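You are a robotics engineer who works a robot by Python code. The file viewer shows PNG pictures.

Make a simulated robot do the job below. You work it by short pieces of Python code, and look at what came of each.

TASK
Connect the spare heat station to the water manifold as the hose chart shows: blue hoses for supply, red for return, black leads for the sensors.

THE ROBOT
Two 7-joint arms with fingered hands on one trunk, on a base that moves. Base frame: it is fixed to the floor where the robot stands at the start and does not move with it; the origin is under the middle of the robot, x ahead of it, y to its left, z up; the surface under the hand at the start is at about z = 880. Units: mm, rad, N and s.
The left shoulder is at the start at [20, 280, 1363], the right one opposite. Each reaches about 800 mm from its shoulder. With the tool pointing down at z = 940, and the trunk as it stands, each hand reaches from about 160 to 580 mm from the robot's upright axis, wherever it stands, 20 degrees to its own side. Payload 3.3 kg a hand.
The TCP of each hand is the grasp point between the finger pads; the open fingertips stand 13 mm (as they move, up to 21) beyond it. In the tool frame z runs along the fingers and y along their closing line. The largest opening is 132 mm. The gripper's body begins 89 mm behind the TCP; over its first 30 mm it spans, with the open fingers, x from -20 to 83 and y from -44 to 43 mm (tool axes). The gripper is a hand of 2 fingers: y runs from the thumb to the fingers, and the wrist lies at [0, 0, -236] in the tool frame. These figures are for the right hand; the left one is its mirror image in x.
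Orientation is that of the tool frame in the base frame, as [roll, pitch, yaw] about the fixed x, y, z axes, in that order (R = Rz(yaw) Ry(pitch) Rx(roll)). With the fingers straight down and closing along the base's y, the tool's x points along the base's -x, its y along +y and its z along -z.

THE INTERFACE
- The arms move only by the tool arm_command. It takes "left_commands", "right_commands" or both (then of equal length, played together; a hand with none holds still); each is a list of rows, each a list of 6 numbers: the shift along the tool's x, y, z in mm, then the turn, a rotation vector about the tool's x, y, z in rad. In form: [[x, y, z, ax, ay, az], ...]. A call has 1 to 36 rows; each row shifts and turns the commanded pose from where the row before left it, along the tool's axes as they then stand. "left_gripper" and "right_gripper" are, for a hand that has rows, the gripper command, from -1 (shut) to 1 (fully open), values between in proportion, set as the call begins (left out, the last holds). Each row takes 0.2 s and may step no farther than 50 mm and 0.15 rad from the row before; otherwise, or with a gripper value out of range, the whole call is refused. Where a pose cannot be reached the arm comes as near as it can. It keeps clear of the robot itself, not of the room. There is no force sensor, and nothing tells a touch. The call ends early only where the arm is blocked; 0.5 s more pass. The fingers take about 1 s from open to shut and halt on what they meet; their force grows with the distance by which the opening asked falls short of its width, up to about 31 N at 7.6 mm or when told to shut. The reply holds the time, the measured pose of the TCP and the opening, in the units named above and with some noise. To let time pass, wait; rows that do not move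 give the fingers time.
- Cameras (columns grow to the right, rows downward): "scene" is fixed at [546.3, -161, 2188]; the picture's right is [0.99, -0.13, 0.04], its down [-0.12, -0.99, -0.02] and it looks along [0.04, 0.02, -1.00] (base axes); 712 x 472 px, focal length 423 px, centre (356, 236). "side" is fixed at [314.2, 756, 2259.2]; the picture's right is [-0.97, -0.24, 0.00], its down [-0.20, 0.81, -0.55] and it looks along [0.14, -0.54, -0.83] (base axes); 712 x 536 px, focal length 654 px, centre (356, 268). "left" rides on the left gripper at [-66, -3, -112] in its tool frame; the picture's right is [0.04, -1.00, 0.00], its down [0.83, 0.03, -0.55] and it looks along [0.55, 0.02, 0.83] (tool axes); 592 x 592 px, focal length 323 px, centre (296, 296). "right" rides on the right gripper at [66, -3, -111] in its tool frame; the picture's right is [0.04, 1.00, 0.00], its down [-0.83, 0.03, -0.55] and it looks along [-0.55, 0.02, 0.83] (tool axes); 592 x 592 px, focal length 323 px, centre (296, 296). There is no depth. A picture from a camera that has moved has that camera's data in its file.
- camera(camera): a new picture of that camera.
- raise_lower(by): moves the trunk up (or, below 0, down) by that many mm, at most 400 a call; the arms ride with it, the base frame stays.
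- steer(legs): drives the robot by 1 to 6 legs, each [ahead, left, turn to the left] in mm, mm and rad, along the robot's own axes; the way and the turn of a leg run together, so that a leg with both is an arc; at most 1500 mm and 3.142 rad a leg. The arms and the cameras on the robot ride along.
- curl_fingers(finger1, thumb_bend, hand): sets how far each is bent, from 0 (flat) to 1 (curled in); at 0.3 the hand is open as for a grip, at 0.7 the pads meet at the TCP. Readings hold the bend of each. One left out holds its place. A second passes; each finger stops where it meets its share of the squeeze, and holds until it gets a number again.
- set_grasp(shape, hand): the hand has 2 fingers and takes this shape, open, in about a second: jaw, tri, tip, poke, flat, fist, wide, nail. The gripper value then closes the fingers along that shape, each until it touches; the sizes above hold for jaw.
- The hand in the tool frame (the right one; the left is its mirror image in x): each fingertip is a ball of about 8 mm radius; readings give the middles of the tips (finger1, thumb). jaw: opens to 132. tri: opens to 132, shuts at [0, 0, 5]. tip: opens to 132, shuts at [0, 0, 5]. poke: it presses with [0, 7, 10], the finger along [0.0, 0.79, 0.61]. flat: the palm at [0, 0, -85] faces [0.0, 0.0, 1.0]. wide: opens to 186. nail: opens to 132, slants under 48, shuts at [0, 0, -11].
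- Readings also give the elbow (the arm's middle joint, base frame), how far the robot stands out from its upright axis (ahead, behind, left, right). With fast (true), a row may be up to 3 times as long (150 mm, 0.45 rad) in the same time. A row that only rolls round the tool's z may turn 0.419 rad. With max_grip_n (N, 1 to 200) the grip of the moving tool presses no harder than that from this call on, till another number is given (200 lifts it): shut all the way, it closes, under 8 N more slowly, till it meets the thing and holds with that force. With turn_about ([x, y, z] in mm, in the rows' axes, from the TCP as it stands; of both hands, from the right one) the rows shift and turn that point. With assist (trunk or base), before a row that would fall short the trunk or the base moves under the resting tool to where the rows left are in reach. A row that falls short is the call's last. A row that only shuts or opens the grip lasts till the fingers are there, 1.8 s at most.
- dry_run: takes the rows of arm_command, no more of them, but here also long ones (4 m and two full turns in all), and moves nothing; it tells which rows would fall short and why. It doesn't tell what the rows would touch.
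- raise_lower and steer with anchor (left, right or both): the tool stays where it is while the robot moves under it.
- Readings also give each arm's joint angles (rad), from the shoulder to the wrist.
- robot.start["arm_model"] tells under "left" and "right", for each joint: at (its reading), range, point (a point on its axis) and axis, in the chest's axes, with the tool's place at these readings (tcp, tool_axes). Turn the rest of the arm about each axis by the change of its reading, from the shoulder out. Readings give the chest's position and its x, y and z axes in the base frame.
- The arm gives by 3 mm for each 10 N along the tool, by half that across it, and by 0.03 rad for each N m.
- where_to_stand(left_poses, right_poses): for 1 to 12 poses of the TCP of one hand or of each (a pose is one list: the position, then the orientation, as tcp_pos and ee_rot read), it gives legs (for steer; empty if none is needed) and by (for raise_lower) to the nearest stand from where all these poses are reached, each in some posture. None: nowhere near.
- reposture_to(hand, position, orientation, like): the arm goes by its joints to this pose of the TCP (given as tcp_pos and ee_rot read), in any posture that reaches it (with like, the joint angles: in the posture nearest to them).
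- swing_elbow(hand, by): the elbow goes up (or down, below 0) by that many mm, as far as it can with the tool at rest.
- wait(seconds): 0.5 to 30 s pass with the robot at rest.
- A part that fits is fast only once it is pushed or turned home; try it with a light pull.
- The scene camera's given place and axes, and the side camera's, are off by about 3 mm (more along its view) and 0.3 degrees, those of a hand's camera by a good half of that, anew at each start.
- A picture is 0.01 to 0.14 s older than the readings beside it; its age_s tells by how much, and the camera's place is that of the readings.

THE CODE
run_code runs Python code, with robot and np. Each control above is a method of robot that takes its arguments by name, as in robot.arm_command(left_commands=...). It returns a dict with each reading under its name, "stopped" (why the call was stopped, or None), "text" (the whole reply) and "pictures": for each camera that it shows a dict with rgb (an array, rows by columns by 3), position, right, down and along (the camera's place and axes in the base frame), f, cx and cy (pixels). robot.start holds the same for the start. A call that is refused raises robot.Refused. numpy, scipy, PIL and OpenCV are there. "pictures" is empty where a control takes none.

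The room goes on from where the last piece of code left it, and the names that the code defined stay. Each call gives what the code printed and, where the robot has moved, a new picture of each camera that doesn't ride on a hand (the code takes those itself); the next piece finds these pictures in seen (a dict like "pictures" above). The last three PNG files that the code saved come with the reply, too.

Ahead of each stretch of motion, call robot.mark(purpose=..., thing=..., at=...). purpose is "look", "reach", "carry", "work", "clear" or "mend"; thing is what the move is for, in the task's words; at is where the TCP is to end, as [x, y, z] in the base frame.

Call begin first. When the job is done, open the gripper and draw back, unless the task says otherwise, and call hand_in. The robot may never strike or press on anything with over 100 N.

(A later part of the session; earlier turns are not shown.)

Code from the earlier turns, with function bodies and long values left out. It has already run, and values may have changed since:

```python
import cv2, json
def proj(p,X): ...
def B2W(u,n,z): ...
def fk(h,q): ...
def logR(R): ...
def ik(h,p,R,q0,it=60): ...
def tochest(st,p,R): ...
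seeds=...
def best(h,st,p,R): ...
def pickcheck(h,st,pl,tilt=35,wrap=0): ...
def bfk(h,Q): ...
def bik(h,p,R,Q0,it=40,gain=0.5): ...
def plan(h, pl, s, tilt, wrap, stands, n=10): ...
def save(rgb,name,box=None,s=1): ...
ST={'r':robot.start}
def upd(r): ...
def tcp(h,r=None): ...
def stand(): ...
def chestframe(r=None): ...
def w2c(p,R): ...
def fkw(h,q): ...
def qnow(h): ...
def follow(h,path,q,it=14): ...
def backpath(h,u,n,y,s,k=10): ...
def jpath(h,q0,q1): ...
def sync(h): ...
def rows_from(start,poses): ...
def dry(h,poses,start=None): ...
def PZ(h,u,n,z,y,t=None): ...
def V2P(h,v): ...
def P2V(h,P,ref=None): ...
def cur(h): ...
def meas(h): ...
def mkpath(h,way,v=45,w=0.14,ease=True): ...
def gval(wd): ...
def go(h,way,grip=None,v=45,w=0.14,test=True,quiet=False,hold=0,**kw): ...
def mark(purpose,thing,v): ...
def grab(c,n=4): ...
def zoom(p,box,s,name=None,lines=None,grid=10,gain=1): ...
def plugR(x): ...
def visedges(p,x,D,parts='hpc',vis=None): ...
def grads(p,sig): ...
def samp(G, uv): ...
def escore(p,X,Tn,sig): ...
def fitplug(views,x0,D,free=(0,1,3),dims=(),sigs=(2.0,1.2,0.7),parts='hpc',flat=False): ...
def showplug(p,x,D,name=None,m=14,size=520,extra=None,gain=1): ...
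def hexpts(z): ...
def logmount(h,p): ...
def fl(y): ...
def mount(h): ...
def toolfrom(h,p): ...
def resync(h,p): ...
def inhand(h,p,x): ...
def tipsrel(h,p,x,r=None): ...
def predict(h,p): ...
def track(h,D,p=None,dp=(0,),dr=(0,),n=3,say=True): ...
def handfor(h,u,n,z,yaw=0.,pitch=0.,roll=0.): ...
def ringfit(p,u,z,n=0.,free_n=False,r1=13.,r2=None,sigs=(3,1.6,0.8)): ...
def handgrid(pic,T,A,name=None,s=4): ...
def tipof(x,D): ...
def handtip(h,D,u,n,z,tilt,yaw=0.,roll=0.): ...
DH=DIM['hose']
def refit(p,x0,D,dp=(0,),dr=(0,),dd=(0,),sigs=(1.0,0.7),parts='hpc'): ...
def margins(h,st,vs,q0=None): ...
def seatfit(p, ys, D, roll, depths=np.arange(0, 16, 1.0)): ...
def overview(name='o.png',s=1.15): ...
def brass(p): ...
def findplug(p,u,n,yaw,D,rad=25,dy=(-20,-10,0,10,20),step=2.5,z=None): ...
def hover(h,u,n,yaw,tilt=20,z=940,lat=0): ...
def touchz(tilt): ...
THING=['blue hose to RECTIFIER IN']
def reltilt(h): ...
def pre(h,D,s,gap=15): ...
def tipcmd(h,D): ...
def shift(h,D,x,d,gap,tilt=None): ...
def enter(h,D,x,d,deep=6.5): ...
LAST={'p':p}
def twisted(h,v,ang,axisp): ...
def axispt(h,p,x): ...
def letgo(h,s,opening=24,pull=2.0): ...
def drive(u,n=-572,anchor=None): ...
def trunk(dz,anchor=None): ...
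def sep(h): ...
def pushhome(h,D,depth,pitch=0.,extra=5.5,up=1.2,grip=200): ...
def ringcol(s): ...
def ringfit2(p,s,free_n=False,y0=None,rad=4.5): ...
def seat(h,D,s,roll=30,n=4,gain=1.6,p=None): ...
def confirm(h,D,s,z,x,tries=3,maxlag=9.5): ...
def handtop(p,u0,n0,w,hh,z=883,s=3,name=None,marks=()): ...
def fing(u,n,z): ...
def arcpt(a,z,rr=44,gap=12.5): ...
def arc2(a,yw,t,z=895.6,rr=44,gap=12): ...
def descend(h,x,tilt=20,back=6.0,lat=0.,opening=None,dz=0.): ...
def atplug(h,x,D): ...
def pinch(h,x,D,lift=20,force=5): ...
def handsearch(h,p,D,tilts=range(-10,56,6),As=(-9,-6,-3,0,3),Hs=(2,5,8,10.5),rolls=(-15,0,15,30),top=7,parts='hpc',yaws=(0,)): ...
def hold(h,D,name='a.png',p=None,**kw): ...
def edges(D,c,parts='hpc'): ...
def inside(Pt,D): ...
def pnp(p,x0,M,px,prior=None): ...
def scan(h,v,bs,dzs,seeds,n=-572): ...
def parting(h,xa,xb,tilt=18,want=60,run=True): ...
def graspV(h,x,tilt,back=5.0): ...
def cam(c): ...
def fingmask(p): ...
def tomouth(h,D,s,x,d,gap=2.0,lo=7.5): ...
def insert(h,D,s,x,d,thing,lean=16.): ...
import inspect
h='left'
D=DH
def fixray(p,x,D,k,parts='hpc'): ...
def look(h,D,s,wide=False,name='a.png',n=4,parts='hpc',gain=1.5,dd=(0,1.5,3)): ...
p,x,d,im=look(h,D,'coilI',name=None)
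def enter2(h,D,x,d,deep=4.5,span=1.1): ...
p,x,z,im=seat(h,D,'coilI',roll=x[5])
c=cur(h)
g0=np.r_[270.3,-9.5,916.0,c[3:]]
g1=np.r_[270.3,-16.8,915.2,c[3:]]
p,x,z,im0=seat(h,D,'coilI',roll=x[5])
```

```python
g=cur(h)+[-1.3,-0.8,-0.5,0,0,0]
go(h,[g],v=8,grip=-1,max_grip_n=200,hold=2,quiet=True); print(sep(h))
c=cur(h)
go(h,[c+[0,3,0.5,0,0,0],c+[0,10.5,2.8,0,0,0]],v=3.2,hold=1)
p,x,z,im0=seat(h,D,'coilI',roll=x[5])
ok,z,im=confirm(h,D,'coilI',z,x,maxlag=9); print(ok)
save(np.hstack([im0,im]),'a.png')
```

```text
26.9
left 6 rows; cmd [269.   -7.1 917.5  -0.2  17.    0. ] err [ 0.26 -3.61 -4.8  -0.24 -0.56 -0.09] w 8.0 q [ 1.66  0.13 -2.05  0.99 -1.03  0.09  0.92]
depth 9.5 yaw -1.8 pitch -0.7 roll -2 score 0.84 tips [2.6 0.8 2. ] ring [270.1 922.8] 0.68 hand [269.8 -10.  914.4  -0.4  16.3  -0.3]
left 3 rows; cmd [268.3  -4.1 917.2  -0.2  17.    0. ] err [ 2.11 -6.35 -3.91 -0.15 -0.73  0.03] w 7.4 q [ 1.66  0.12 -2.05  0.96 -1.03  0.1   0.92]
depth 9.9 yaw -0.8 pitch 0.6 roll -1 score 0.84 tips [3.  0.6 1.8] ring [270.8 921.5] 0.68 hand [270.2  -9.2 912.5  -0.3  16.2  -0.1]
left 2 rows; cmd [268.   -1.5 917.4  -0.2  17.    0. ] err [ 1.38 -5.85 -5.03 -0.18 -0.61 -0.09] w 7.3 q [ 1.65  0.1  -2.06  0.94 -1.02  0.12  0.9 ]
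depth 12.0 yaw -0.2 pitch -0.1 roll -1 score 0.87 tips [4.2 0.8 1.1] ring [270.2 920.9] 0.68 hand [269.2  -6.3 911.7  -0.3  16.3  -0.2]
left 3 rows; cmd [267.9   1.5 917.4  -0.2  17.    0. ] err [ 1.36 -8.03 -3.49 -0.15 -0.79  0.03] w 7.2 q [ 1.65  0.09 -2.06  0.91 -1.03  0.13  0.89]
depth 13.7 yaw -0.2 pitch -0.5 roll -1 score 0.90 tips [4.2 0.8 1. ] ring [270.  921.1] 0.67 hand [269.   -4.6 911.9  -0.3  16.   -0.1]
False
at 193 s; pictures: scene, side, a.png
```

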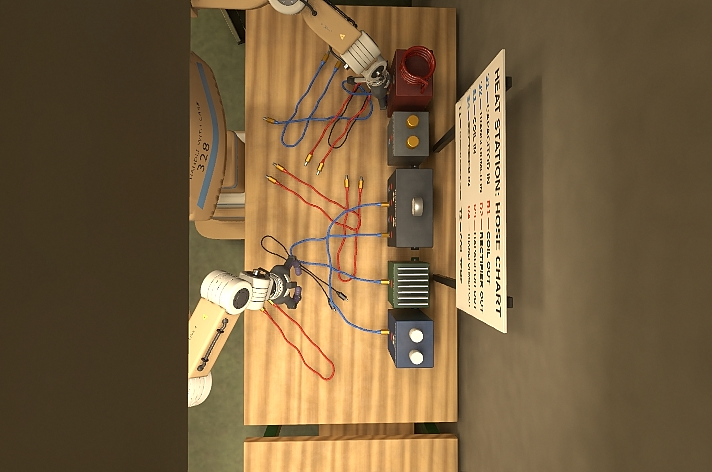

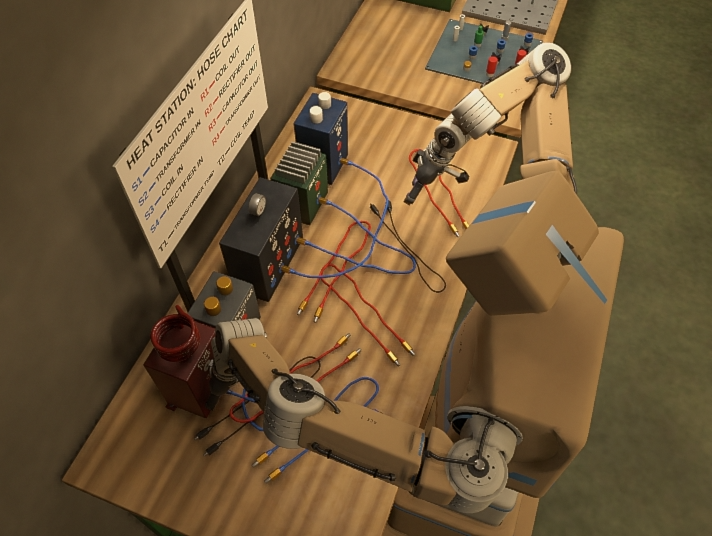

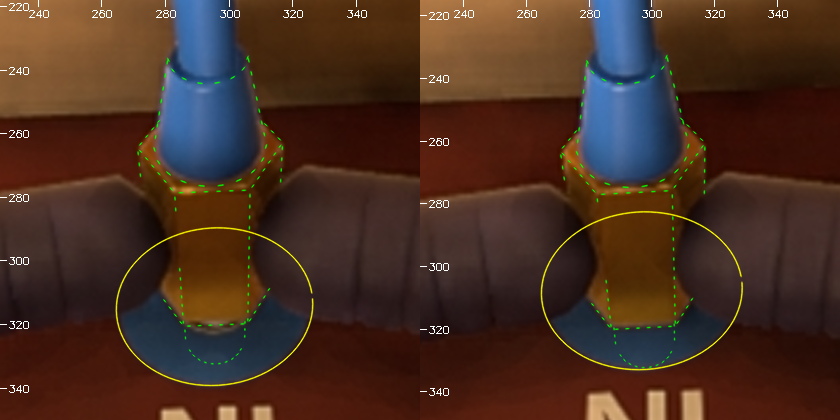

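```python
p0=fingmask(grab(h,6))
go(h,[cur(h)+[0,1.8,0.3,0,0,0]],v=3,hold=1)
p,x,z,im=seat(h,D,'coilI',roll=x[5],n=6)
def prof(p,x0=293,x1=301,y0=305,y1=345):
    return p['rgb'][y0:y1,x0:x1].mean(1)
for q in (p0,p):
    a=prof(q); g=np.diff(a[:,0]-a[:,2]); i=np.argmin(g); j=np.argmax(g[i+3:])+i+3
    ci=lambda k:(np.arange(k-2,k+3)*np.abs(g[k-2:k+3])).sum()/np.abs(g[k-2:k+3]).sum()+306
    print('hex edge %.2f ring edge %.2f gap px %.2f'%(ci(i),ci(j),ci(j)-ci(i)))
ys,sc,X=ringfit2(p,'coilI')
for dep in (12,13,14): print(dep,(proj(p,B2W(ys[0],ys[2],ys[1]+12.65))-proj(p,B2W(ys[0],ys[2]-(14-dep),ys[1]+6.75)))[1].round(2))
save(cv2.resize(im,(700,700)),'a.png')
```

```text
left 2 rows; cmd [267.9   3.3 917.7  -0.2  17.    0. ] err [ 1.41 -9.43 -3.79 -0.18 -0.9  -0.09] w 7.2 q [ 1.65  0.08 -2.07  0.89 -1.02  0.14  0.88]
depth 13.8 yaw -0.2 pitch -0.5 roll -1 score 0.92 tips [4.2 0.8 1.2] ring [270.2 922.7] 0.67 hand [269.2  -4.4 913.5  -0.4  16.   -0.2]
hex edge 319.01 ring edge 332.91 gap px 13.90
hex edge 318.83 ring edge 332.18 gap px 13.35
12 16.05
13 14.47
14 12.92
at 193 s; pictures: scene, side, a.png
```

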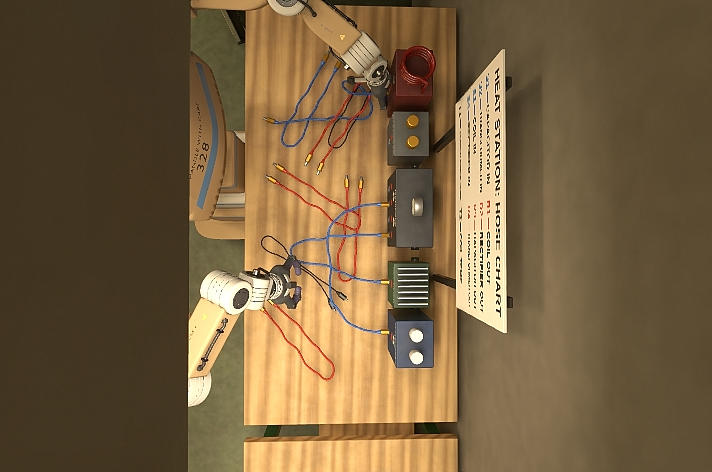

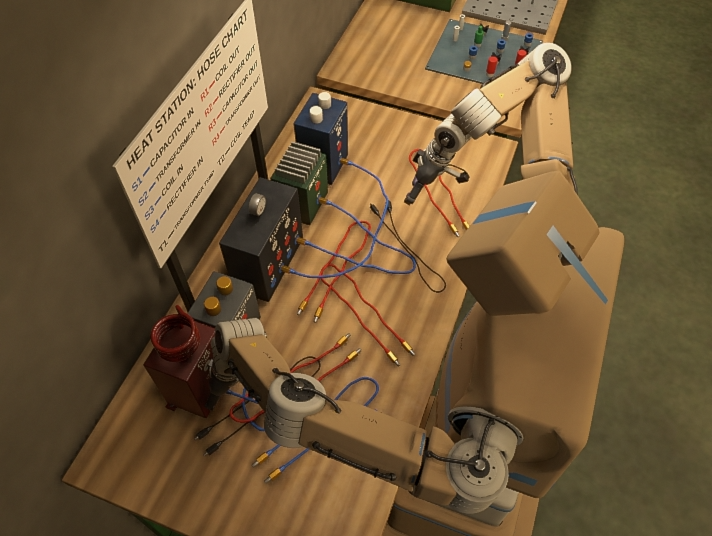

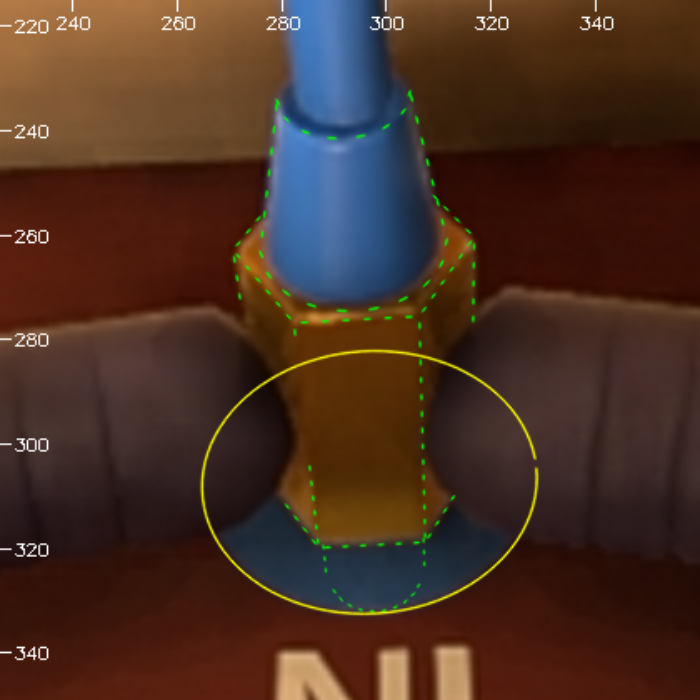

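```python
g=letgo(h,'coilI')
p,x,z,im=seat(h,D,'coilI',roll=x[5],n=6)
save(cv2.resize(im,(600,600)),'a.png')
go(h,[g+[0,-10,28,0,0,0],[262,-90,1010,-10,18,0]],v=35)
overview()
```

```text
pull: hand moved [ 0.3 -0.2 -0.1] lag 2.3
depth 13.4 yaw -0.9 pitch -0.3 roll -1 score 0.90 tips [3.6 0.4 0.9] ring [270.  922.3] 0.66 hand [270.7  -5.1 912.8  -0.3  16.8  -0.2]
left 5 rows; cmd [ 262.  -90. 1010.  -10.   18.    0.] err [-1.29 -0.07 -2.5   0.2  -0.24  0.03] w 24.5 q [ 1.88  0.37 -1.85  1.65 -1.24 -0.02  1.1 ]
at 197 s; pictures: scene, side, a.png, o.png
```

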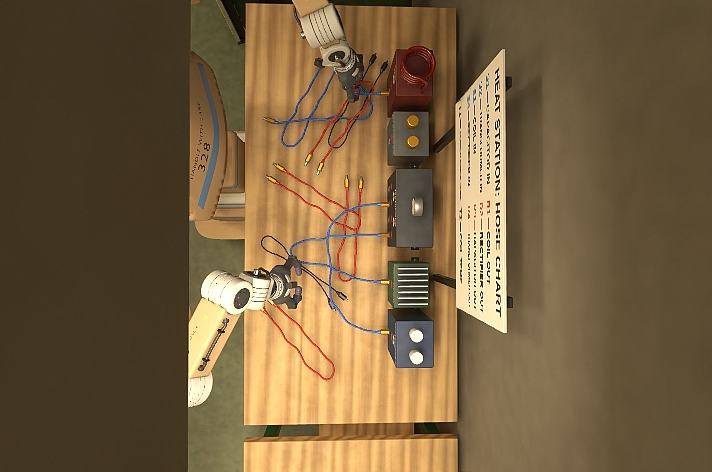

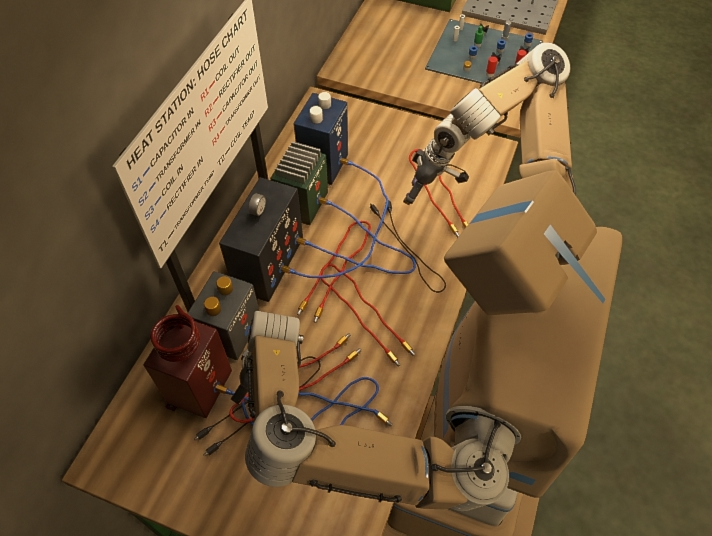

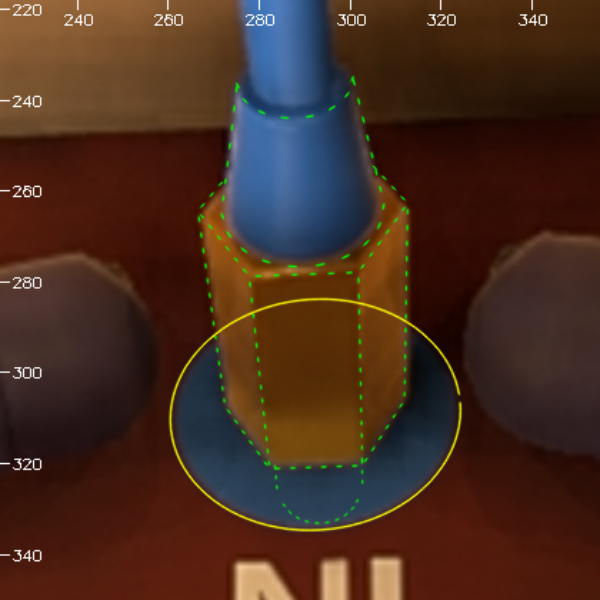

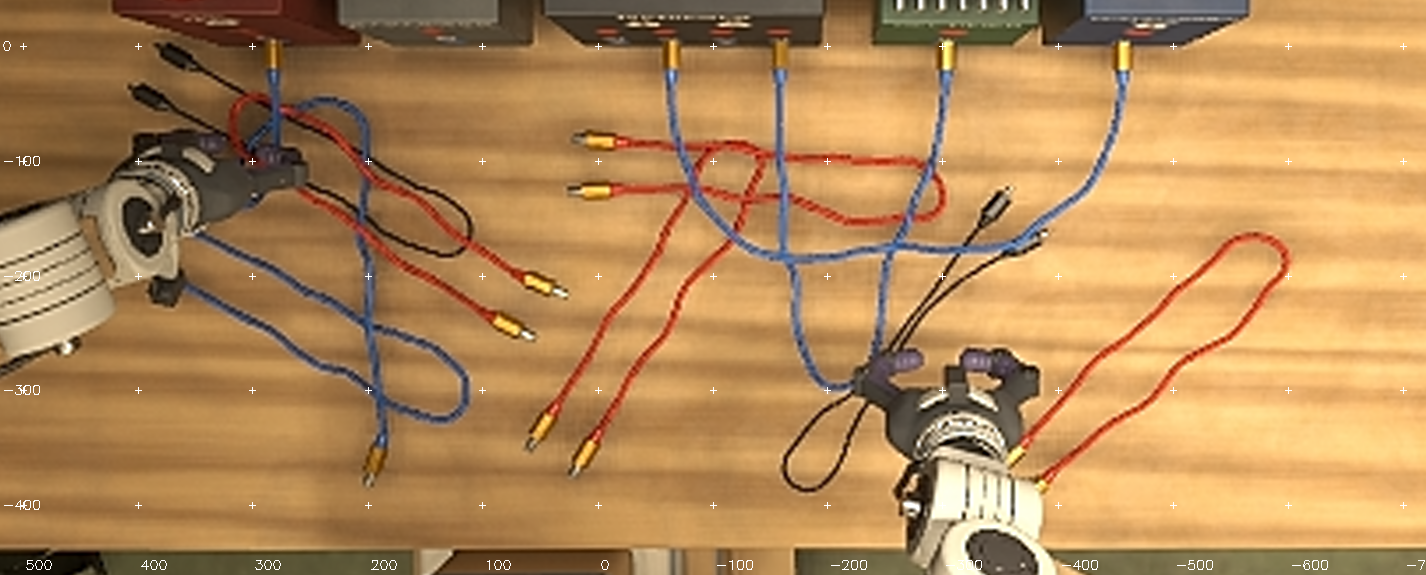

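```python
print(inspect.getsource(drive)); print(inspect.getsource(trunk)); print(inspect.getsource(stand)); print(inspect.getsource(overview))
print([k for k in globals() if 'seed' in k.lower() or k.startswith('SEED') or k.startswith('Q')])
print(stand(), qnow('left').round(2), qnow('right').round(2))
rng=np.random.default_rng(0)
AM=robot.start['arm_model']
print({h:[np.round(j['range'],2).tolist() for j in AM[h]['joints']] if 'joints' in AM[h] else AM[h].keys() for h in AM} )
```

```text
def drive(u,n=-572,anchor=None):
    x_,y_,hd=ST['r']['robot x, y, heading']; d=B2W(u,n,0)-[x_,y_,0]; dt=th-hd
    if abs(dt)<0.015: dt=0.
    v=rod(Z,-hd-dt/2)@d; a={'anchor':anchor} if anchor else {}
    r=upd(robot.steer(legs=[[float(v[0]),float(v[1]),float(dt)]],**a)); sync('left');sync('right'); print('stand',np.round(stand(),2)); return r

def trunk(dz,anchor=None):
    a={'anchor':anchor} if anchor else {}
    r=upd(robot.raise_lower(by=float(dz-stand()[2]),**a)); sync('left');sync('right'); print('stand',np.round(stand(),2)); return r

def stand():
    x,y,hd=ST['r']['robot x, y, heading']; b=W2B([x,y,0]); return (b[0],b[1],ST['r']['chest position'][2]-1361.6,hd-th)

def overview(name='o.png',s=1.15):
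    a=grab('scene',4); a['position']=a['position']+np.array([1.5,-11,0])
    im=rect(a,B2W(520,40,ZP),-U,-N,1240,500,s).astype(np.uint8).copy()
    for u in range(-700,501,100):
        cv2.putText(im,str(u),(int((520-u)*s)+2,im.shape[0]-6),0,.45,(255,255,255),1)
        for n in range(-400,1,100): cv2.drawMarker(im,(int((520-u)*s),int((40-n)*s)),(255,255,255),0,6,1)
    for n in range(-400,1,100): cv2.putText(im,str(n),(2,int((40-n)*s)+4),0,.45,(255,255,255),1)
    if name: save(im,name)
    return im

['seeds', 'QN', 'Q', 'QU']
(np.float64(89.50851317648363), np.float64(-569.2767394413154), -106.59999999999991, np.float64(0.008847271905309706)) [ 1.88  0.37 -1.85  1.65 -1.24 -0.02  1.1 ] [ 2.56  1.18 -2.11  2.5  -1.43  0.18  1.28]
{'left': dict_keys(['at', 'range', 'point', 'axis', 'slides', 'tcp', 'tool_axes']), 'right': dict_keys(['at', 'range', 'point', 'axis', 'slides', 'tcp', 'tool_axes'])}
at 197 s; pictures: none, as the robot has not moved
```

```python
bs=[-240,-160,-80,0,45,90,135,185]; dzs=[-140,-100,-60,-20]
print('left pick'); ql=scan('left',[195,-365,888,-195,20,0],bs,dzs,seeds['left']+[qnow('left')])
print('right pick'); qr=scan('right',[195,-365,888,165,20,0],bs,dzs,seeds['right']+[qnow('right')])
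print(ql[1].round(2)); 
print('left S3'); _=scan('left',[-112,-12,914,0,17,0],[-355,-320,-280,-240,-200],dzs,seeds['left']+[qnow('left')])
print('left Rd2a'); _=scan('left',[-5,-81,888,89,20,0],[-355,-320,-280,-240,-200,-100],dzs,seeds['left']+[qnow('left')])
print('left Rd2b'); _=scan('left',[2,-124,888,95,20,0],[-355,-320,-280,-240,-200,-100],dzs,seeds['left']+[qnow('left')])
```

```text
left pick
   b   -240  -160   -80     0    45    90   135   185
-140  -1.00 -1.00 -1.00 -1.00 -1.00 -1.00 -1.00 -1.00
-100  -1.00 -1.00 -1.00 -1.00 -1.00 -1.00 -1.00 -1.00
 -60  -1.00 -1.00 -1.00 -1.00 -1.00 -1.00 -1.00 -1.00
 -20  -1.00 -1.00 -1.00 -1.00 -1.00 -1.00 -1.00 -1.00
right pick
   b   -240  -160   -80     0    45    90   135   185
-140  -1.00 -1.00 -1.00 -1.00 -1.00 -1.00  0.10  0.26
-100  -1.00 -1.00 -1.00 -1.00 -1.00 -1.00  0.09  0.24
 -60  -1.00 -1.00 -1.00 -1.00 -1.00 -1.00  0.07  0.23
 -20  -1.00 -1.00 -1.00 -1.00 -1.00 -1.00  0.05  0.22
[[ 0.1   0.26  0.32  2.2   0.01 -2.01  0.92]
 [ 0.77  1.01 -1.2   2.48  1.31 -2.01  1.21]
 [ 1.13  0.76 -1.67  2.5   1.47 -2.01  1.5 ]
 [ 0.89  0.5  -1.27  2.51  1.15 -2.01  1.75]
 [ 0.21 -0.17 -0.47  2.24  0.03 -2.01  1.81]
 [ 0.19 -0.25 -0.56  2.06  0.01 -2.01  1.92]
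 [ 0.2  -0.32 -0.63  1.88  0.01 -2.01  2.01]
 [ 0.23 -0.4  -0.71  1.68  0.04 -2.01  2.09]]
left S3
   b   -355  -320  -280  -240  -200
-140   0.41  0.40  0.39  0.36  0.20
-100   0.43  0.42  0.41  0.35  0.23
 -60   0.47  0.45  0.44  0.34  0.24
 -20   0.51  0.45  0.42  0.33  0.21
left Rd2a
   b   -355  -320  -280  -240  -200  -100
-140   0.18  0.17  0.16  0.14 -1.00  0.03
-100   0.19  0.18  0.17  0.13  0.10 -1.00
 -60   0.23  0.21  0.20  0.21  0.26 -1.00
 -20   0.41  0.39  0.39  0.36  0.26 -1.00
left Rd2b
   b   -355  -320  -280  -240  -200  -100
-140   0.18  0.18  0.17  0.16  0.15 -1.00
-100   0.19  0.19  0.18  0.16  0.15  0.04
 -60   0.21  0.19  0.18  0.17  0.15  0.10
 -20   0.23  0.21  0.19  0.19  0.21  0.05
at 197 s; pictures: none, as the robot has not moved
```

```python
print(qr[1,6].round(2),qr[1,7].round(2))
def track(h,st,way,q0,step=15,show=True):
    W=np.array([list(w)+[0.]*(6-len(w)) for w in way],float); q=np.array(q0,float)[None]; out=[]
    for a,b in zip(W[:-1],W[1:]):
        k=int(max(np.linalg.norm((b-a)[:3])/step,np.abs((b-a)[3:]).max()/5,1)); worst=(9,0)
        for t in np.linspace(0,1,k+1)[1:]:
            pp,RR=tochest(st,*V2P(h,a+(b-a)*t)); q,m,j,pts=bik(h,pp[None],RR[None],q,it=10,gain=0.15); worst=min(worst,(m[0],j[0]))
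        out.append((round(float(worst[0]),2),int(worst[1])))
        if show: print(b.round(0),out[-1],q[0].round(2))
    return q[0],out
st=(185,-572,-100,0)
q0=qnow('right')
_=track('right',st,[cur('right')+[96,0,0,0,0,0],[-60,-260,1020,50,15,0],[100,-310,980,120,15,0],[195,-365,940,165,20,0],[195,-365,888,165,20,0],[195,-365,950,165,20,0],[100,-300,1000,100,15,0],[-50,-150,990,20,15,0],[-112,-45,925,0,15,0],[-112,-12,914,0,17,0]],q0)
```

```text
[ 1.5  -0.31 -1.87  1.4  -1.14  0.31 -1.14] [ 1.59 -0.16 -1.96  1.65 -1.    0.29 -1.05]
[ -60. -260. 1020.   50.   15.    0.] (0.03, 4) [ 2.16  0.9  -2.07  2.42 -1.07  0.07  0.62]
[ 100. -310.  980.  120.   15.    0.] (0.1, 4) [ 1.91  0.32 -1.94  2.15 -0.92  0.2  -0.25]
[ 195. -365.  940.  165.   20.    0.] (0.25, 2) [ 1.78 -0.15 -1.96  1.76 -0.91  0.42 -0.93]
[ 195. -365.  888.  165.   20.    0.] (0.23, 2) [ 1.63 -0.17 -2.02  1.66 -0.93  0.32 -1.02]
[ 195. -365.  950.  165.   20.    0.] (0.24, 2) [ 1.77 -0.13 -1.89  1.76 -0.99  0.42 -0.94]
[ 100. -300. 1000.  100.   15.    0.] (0.29, 4) [ 1.95  0.36 -1.9   2.22 -0.94  0.14  0.13]
[ -50. -150.  990.   20.   15.    0.] (0.29, 4) [ 1.96  0.63 -2.06  1.96 -1.07 -0.01  0.96]
[-112.  -45.  925.    0.   15.    0.] (0.41, 5) [ 1.71  0.51 -2.06  1.3  -1.01  0.03  0.83]
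[-112.  -12.  914.    0.   17.    0.] (0.48, 5) [ 1.64  0.43 -2.05  1.09 -0.97  0.06  0.74]
at 197 s; pictures: none, as the robot has not moved
```

```python
THING[0]='blue hose plug for S3'; h='right'; D=DH
hv=hover(h,195,-365,163,20,945)
mark('reach',THING[0],hv)
drive(180)
print(cur('right').round(1),cur('left').round(1))
go(h,[[-60,-250,1030,50,15,0],[100,-305,990,120,17,0],hv],v=45,w=0.14,grip=gval(25))
p=fingmask(grab(h,3)); x,s=findplug(p,195,-365,163,D); print(x.round(1),s)
save(np.hstack([showplug(p,x,D,size=592,m=60,gain=1.3),np.clip(p['rgb']*1.3,0,255).astype(np.uint8)]),'a.png')
```

```text
stand [ 179.42 -575.62 -108.      0.01]
[-188.2 -250.8 1080.     0.2   19.7   -0.2] [ 352.7  -93.4 1006.8   -9.6   17.8    0.2]
right 23 rows; cmd [ 195.6 -366.9  945.   163.    20.     0. ] err [ 0.57  0.13 -1.1  -0.22 -0.23  0.09] w 25.1 q [ 1.88 -0.17 -1.99  1.79 -0.82  0.44 -0.81]
[ 194.2 -357.4  886.8  160.9    0.    -1.9] 0.7721723461482072
at 204 s; pictures: scene, side, a.png
```

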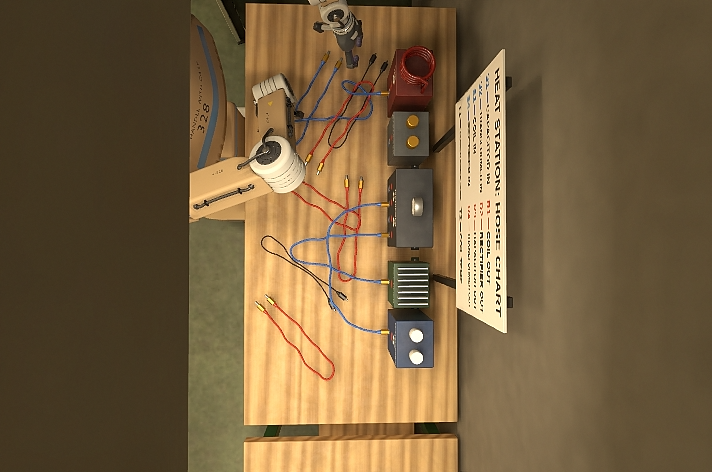

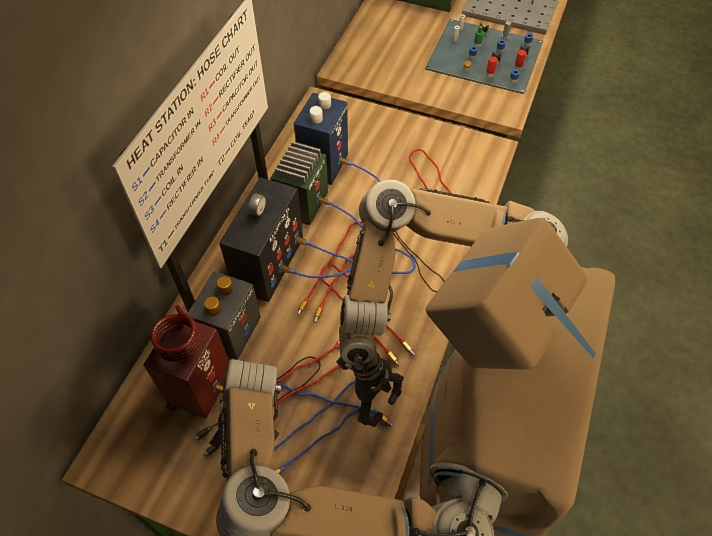

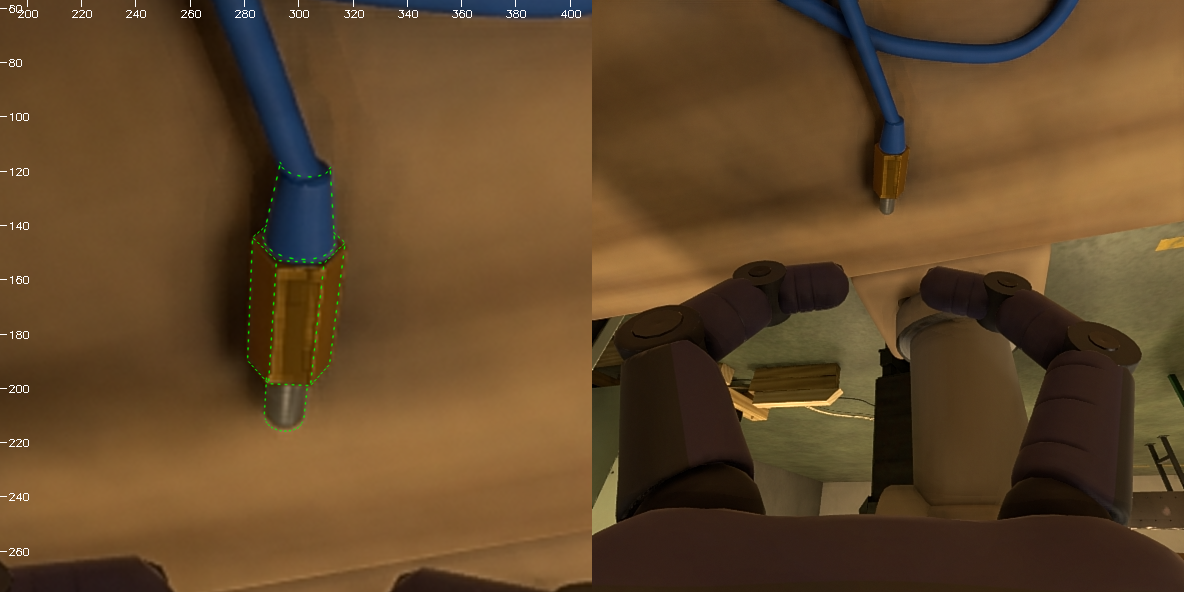

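```python
descend(h,x,tilt=20,back=6.0)
x1,t,im=atplug(h,x,D); save(im,'a.png')
```

```text
right 5 rows; cmd [ 193.  -355.5  878.   160.9   20.     0. ] err [ 0.46 -0.9   1.08 -0.02  0.28  0.25] w 25.9 q [ 1.72 -0.21 -2.14  1.66 -0.74  0.36 -0.89]
at plug [ 194.7 -358.4  886.8  161.1    0.    -1.9] 0.76 tips [-4.6 -0.1  2.9] (free [-4.8  0.   3.1] ) z 879.1 [[-0.3, 21.0, -11.0], [0.3, -20.8, -12.3]]
at 206 s; pictures: scene, side, a.png
```

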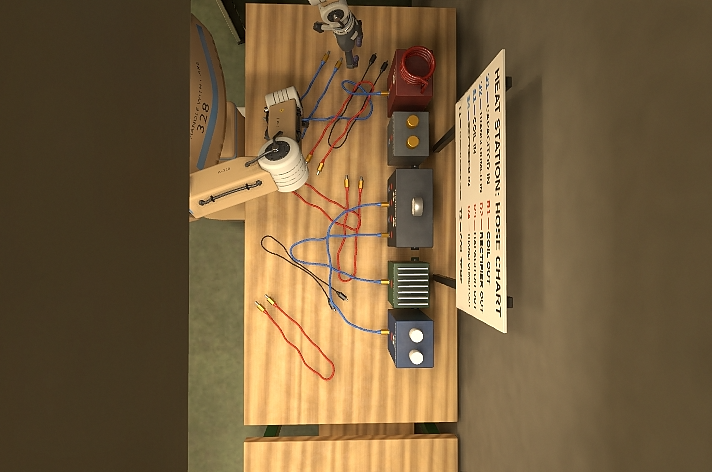

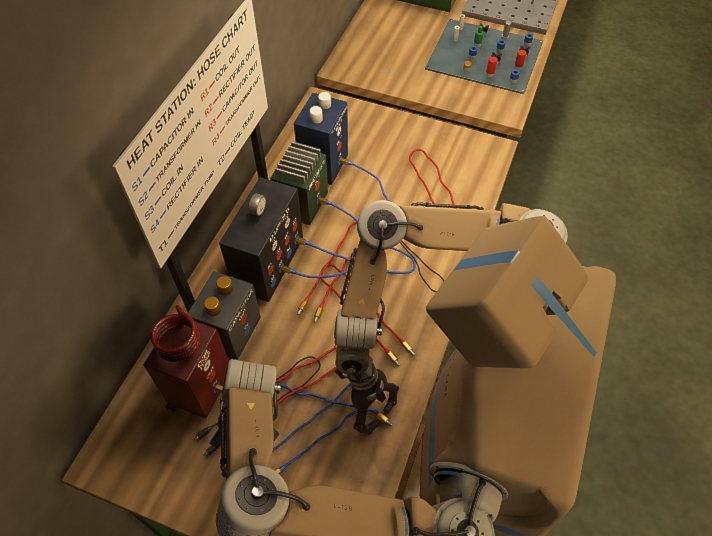

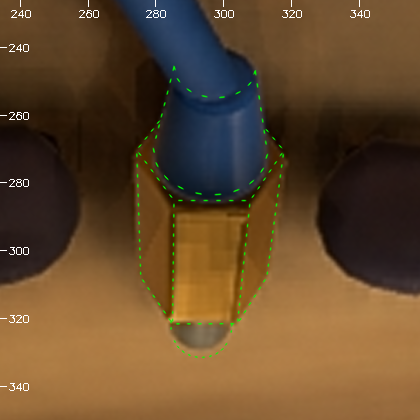

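```python
p,x,im=pinch(h,x1,D,force=5.5)
```

```text
sep [30.5, 29.0, 28.5] 28.5
held: plug [ 194.9 -355.8  904.5  161.7   -1.1   -1.7] score [0.79, 0.79, 0.79] rel tilt [21.3, 21.3, 21.3] rel yaw 0.9 tips [-6.1  0.2  4. ]
at 209 s; pictures: scene, side, a.png
```

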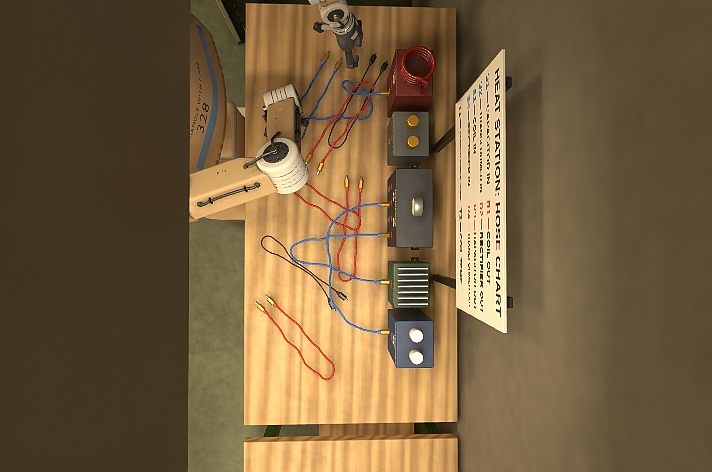

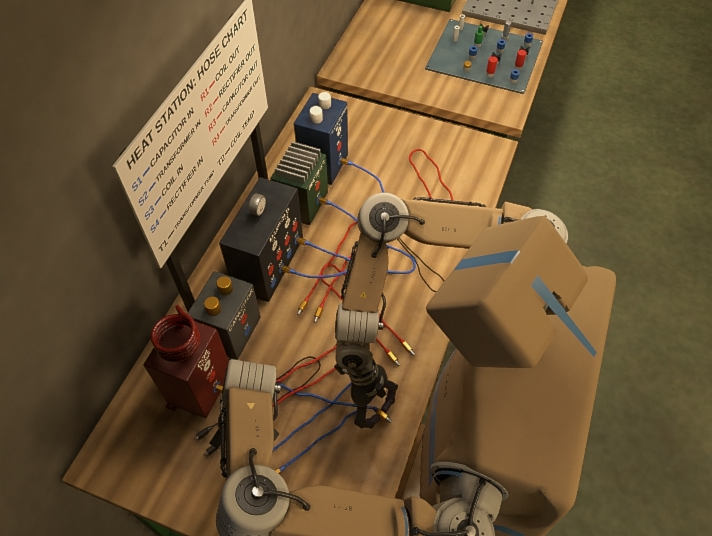

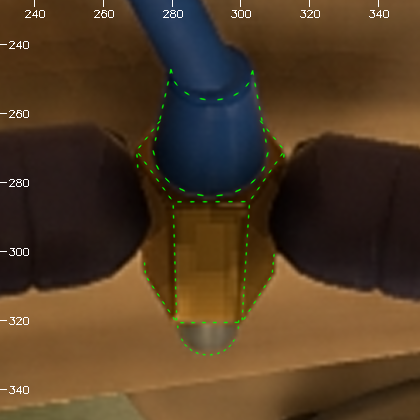

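```python
mark('carry',THING[0],pre(h,D,'S3'))
go(h,[[190,-345,960,158,20,0],[150,-290,1040,110,20,0],[70,-230,1050,40,20,0]],v=35,w=0.13,grip=-1,max_grip_n=18)
p=grab(h,1); save(np.clip(p['rgb']*1.3,0,255).astype(np.uint8),'a.png'); overview()
```

```text
right 20 rows; cmd [  70. -230. 1050.   40.   20.    0.] err [-0.36  0.34  0.3  -0.2  -0.12  0.02] w 7.2 q [ 2.11  0.41 -1.81  2.29 -1.11  0.01  1.22]
at 215 s; pictures: scene, side, a.png, o.png
```

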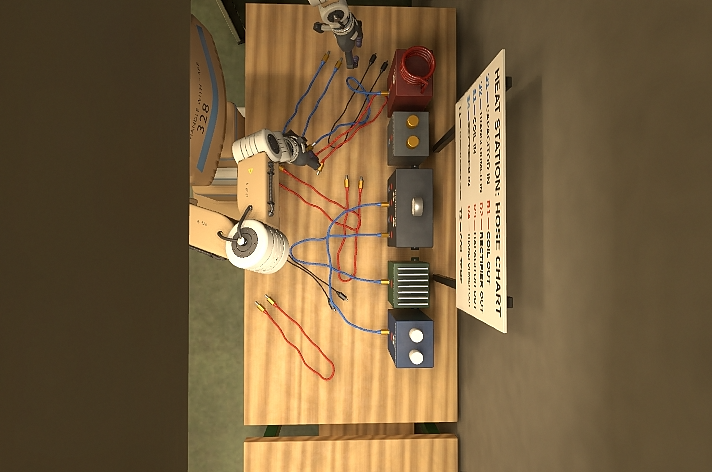

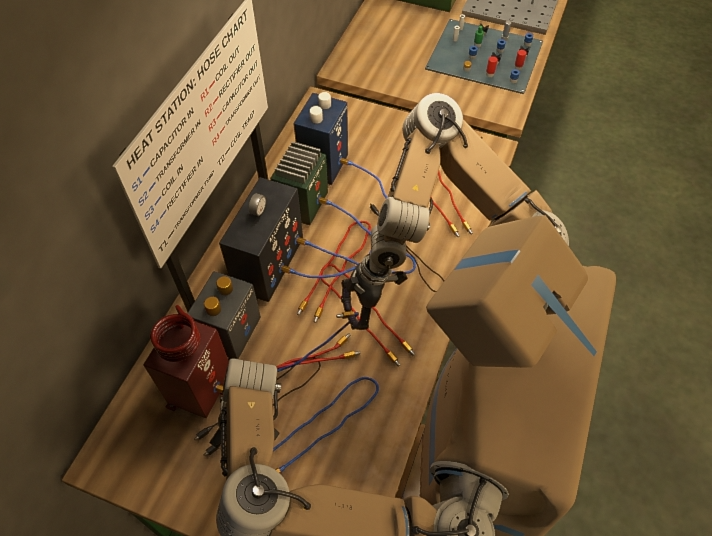

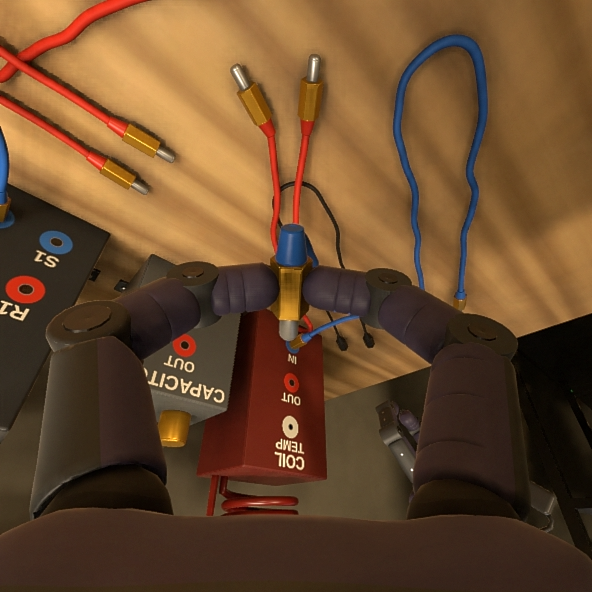

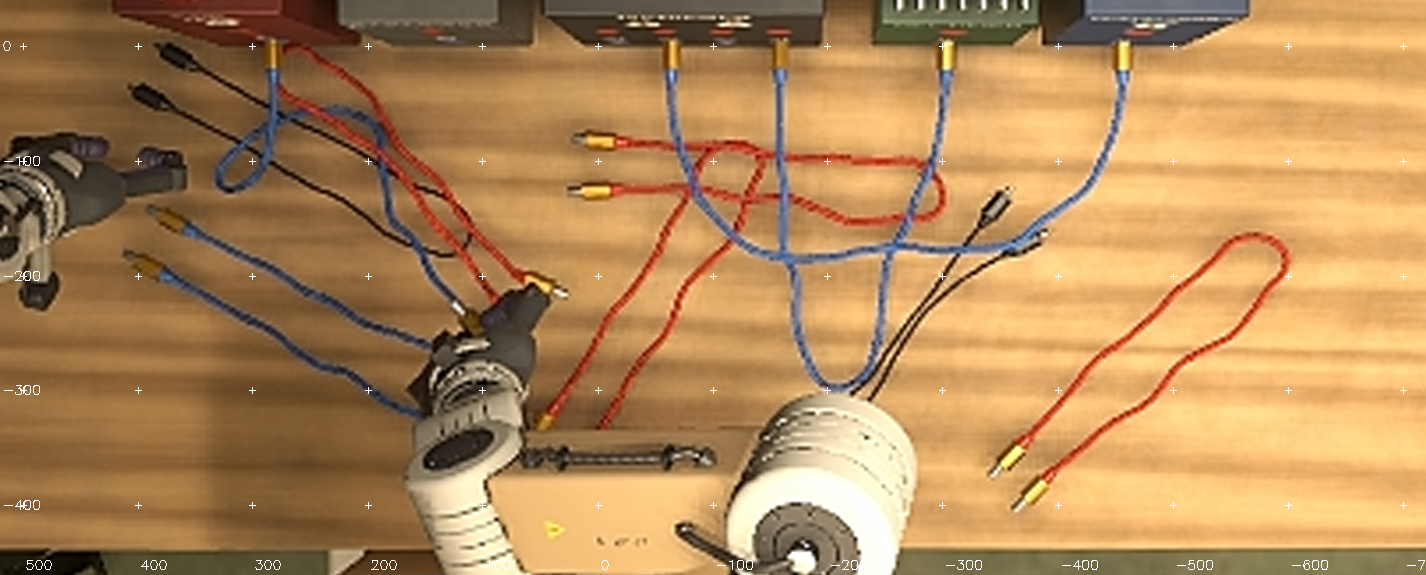

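```python
g=pre(h,D,'S3',gap=22); print(g.round(1))
go(h,[[-20,-200,1025,10,20,0],[-100,-130,975,0,20,0],g+[0,-12,12,0,0,0],g],v=32,w=0.12)
p,x,d,im=look(h,D,'S3',wide=True,name=None)
save(np.hstack([cv2.resize(im,(592,592)),np.clip(p['rgb']*1.4,0,255).astype(np.uint8)]),'a.png'); overview()
```

```text
[-110.8  -49.2  914.5   -0.9   21.3    0. ]
right 14 rows; cmd [-110.8  -49.2  914.5   -0.9   21.3    0. ] err [-1.66 -0.27 -0.35 -0.03  0.04 -0.03] w 7.2 q [ 1.74  0.59 -2.1   1.54 -0.92 -0.17  0.97]
score 1.04 tip-hole [ -1.6 -24.1   8.4] off ray [-1.6 -3.7] yaw -1.1 pitch 21.5 roll 4 rel -0.2 tips [-2.8  1.   5.5] raw h 5.5 ring [-114.4  920.8] -0.4 0.56 hand [-113.6  -49.   913.9   -1.    21.3    0. ]
at 218 s; pictures: scene, side, a.png, o.png
```

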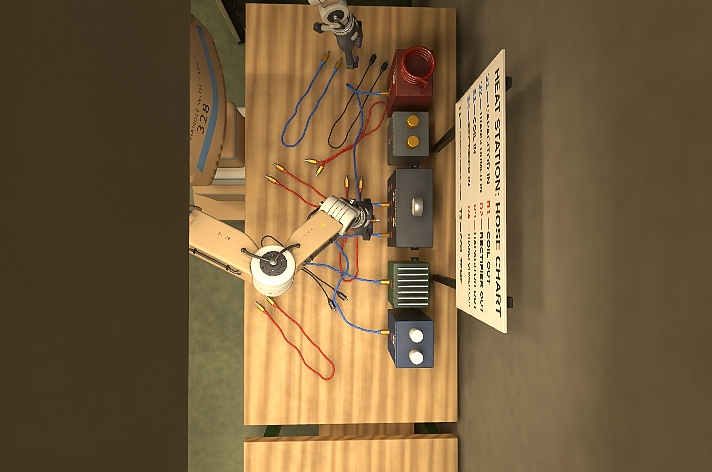

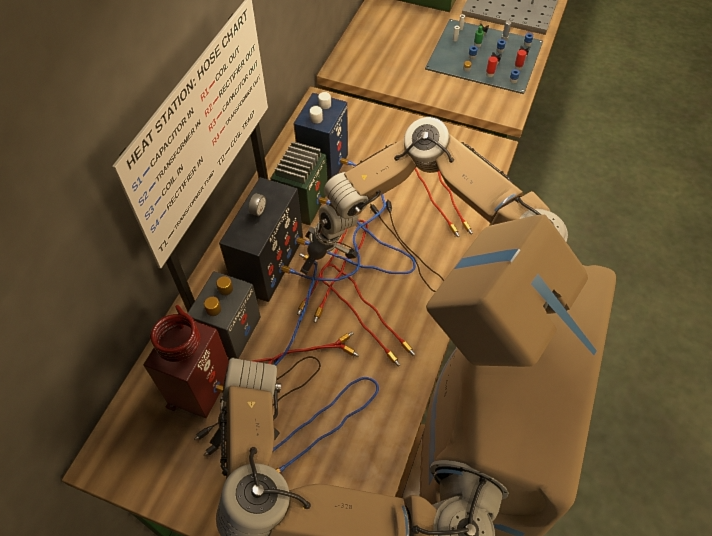

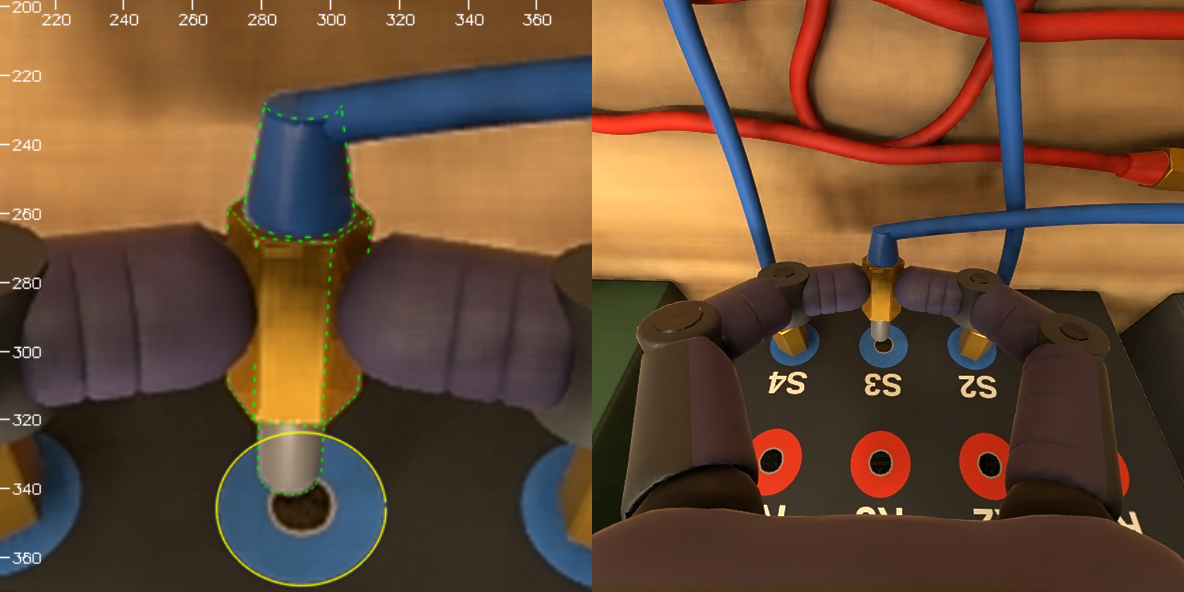

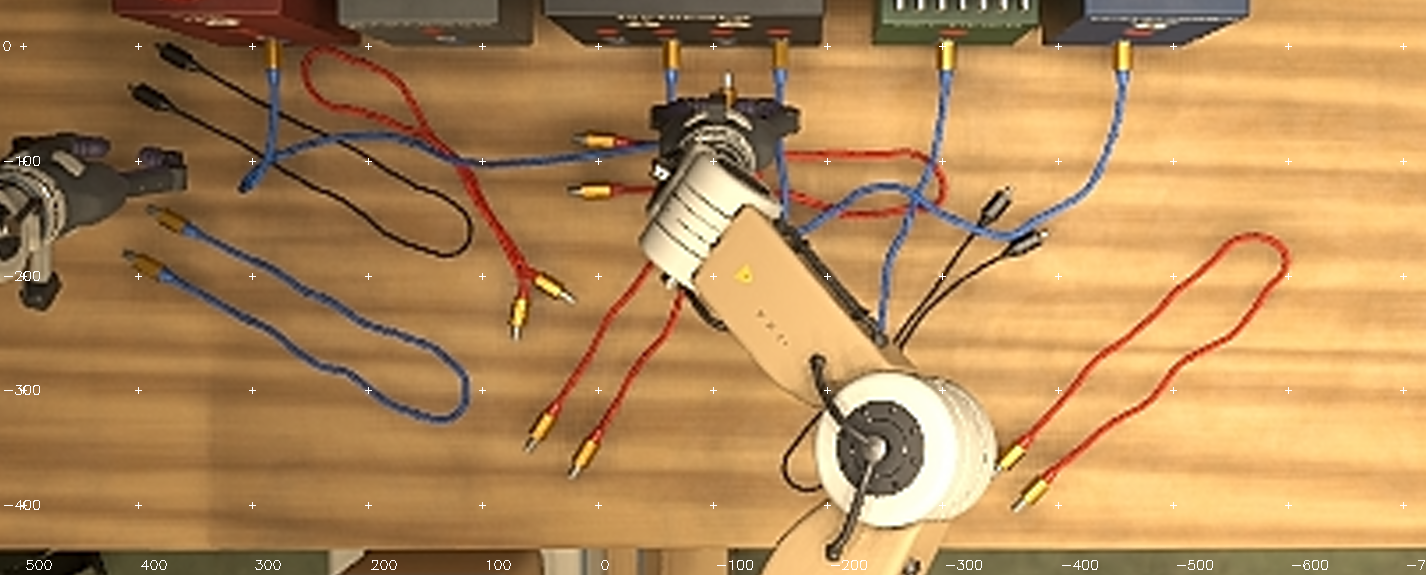

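```python
def mouth2(h,D,s,x,d,gap=3.0,lo=7.5):
    rel=cur(h)[4]-x[4]; tilt=float(np.clip(rel+2.5,lo,43)) if rel<15 else min(rel,43)
    tilt=max(tilt,min(rel+5,13)) if rel<10 else tilt
    g=shift(h,D,x,d,gap,tilt=tilt)+[0,0,1.3,0,0,0]; mark('work',THING[0],g+[0,gap+D['pl'],0,0,0,0])
    go(h,[g+[0,-5,1,0,0,0],g],v=6,w=0.07,hold=1,grip=-1,max_grip_n=12,quiet=True)
    return look(h,D,s,name=None)
def start(h,D,s,x,d,thing,deep=4.5,**kw):
    THING[0]=thing; ims=[]
    try:
        p,x,d,im=mouth2(h,D,s,x,d,**kw); ims.append(im)
        assert abs(d[0])<2.5 and abs(d[2]-1.3)<3 and -6.5<d[1]<-0.5 and abs(x[4])<10,'off'
        enter2(h,D,x,d,deep=deep)
        p,x,z,im=seat(h,D,s,roll=x[5]); ims.append(im); LAST['p']=p
        return p,x,z
    finally:
        if ims: save(np.hstack(ims),'a.png')
p,x,z=start(h,D,'S3',x,d,THING[0])
```

```text
score 0.85 tip-hole [ 1.5 -3.9  1.4] off ray [ 1.5 -2. ] yaw 0.1 pitch 7.3 roll 1 rel 0.4 tips [-2.   0.5  5.6] raw h 5.6 ring [-112.7  920.6] -0.7 0.57 hand [-109.3  -31.2  913.1   -0.1    7.7   -0.2]
right 7 rows; cmd [-111.2  -22.7  913.3    0.1    7.5    0. ] err [-0.36 -0.66 -1.26 -0.11  0.06  0.03] w 7.4 q [ 1.68  0.28 -2.18  0.87 -1.05  0.36  0.7 ]
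depth 1.4 yaw 0.9 pitch 1.7 roll 0 score 0.85 tips [-1.4  1.2  3.4] ring [-113.9  920.9] 0.57 hand [-112.4  -24.   912.6    0.1    7.5   -0.1]
at 222 s; pictures: scene, side, a.png
```

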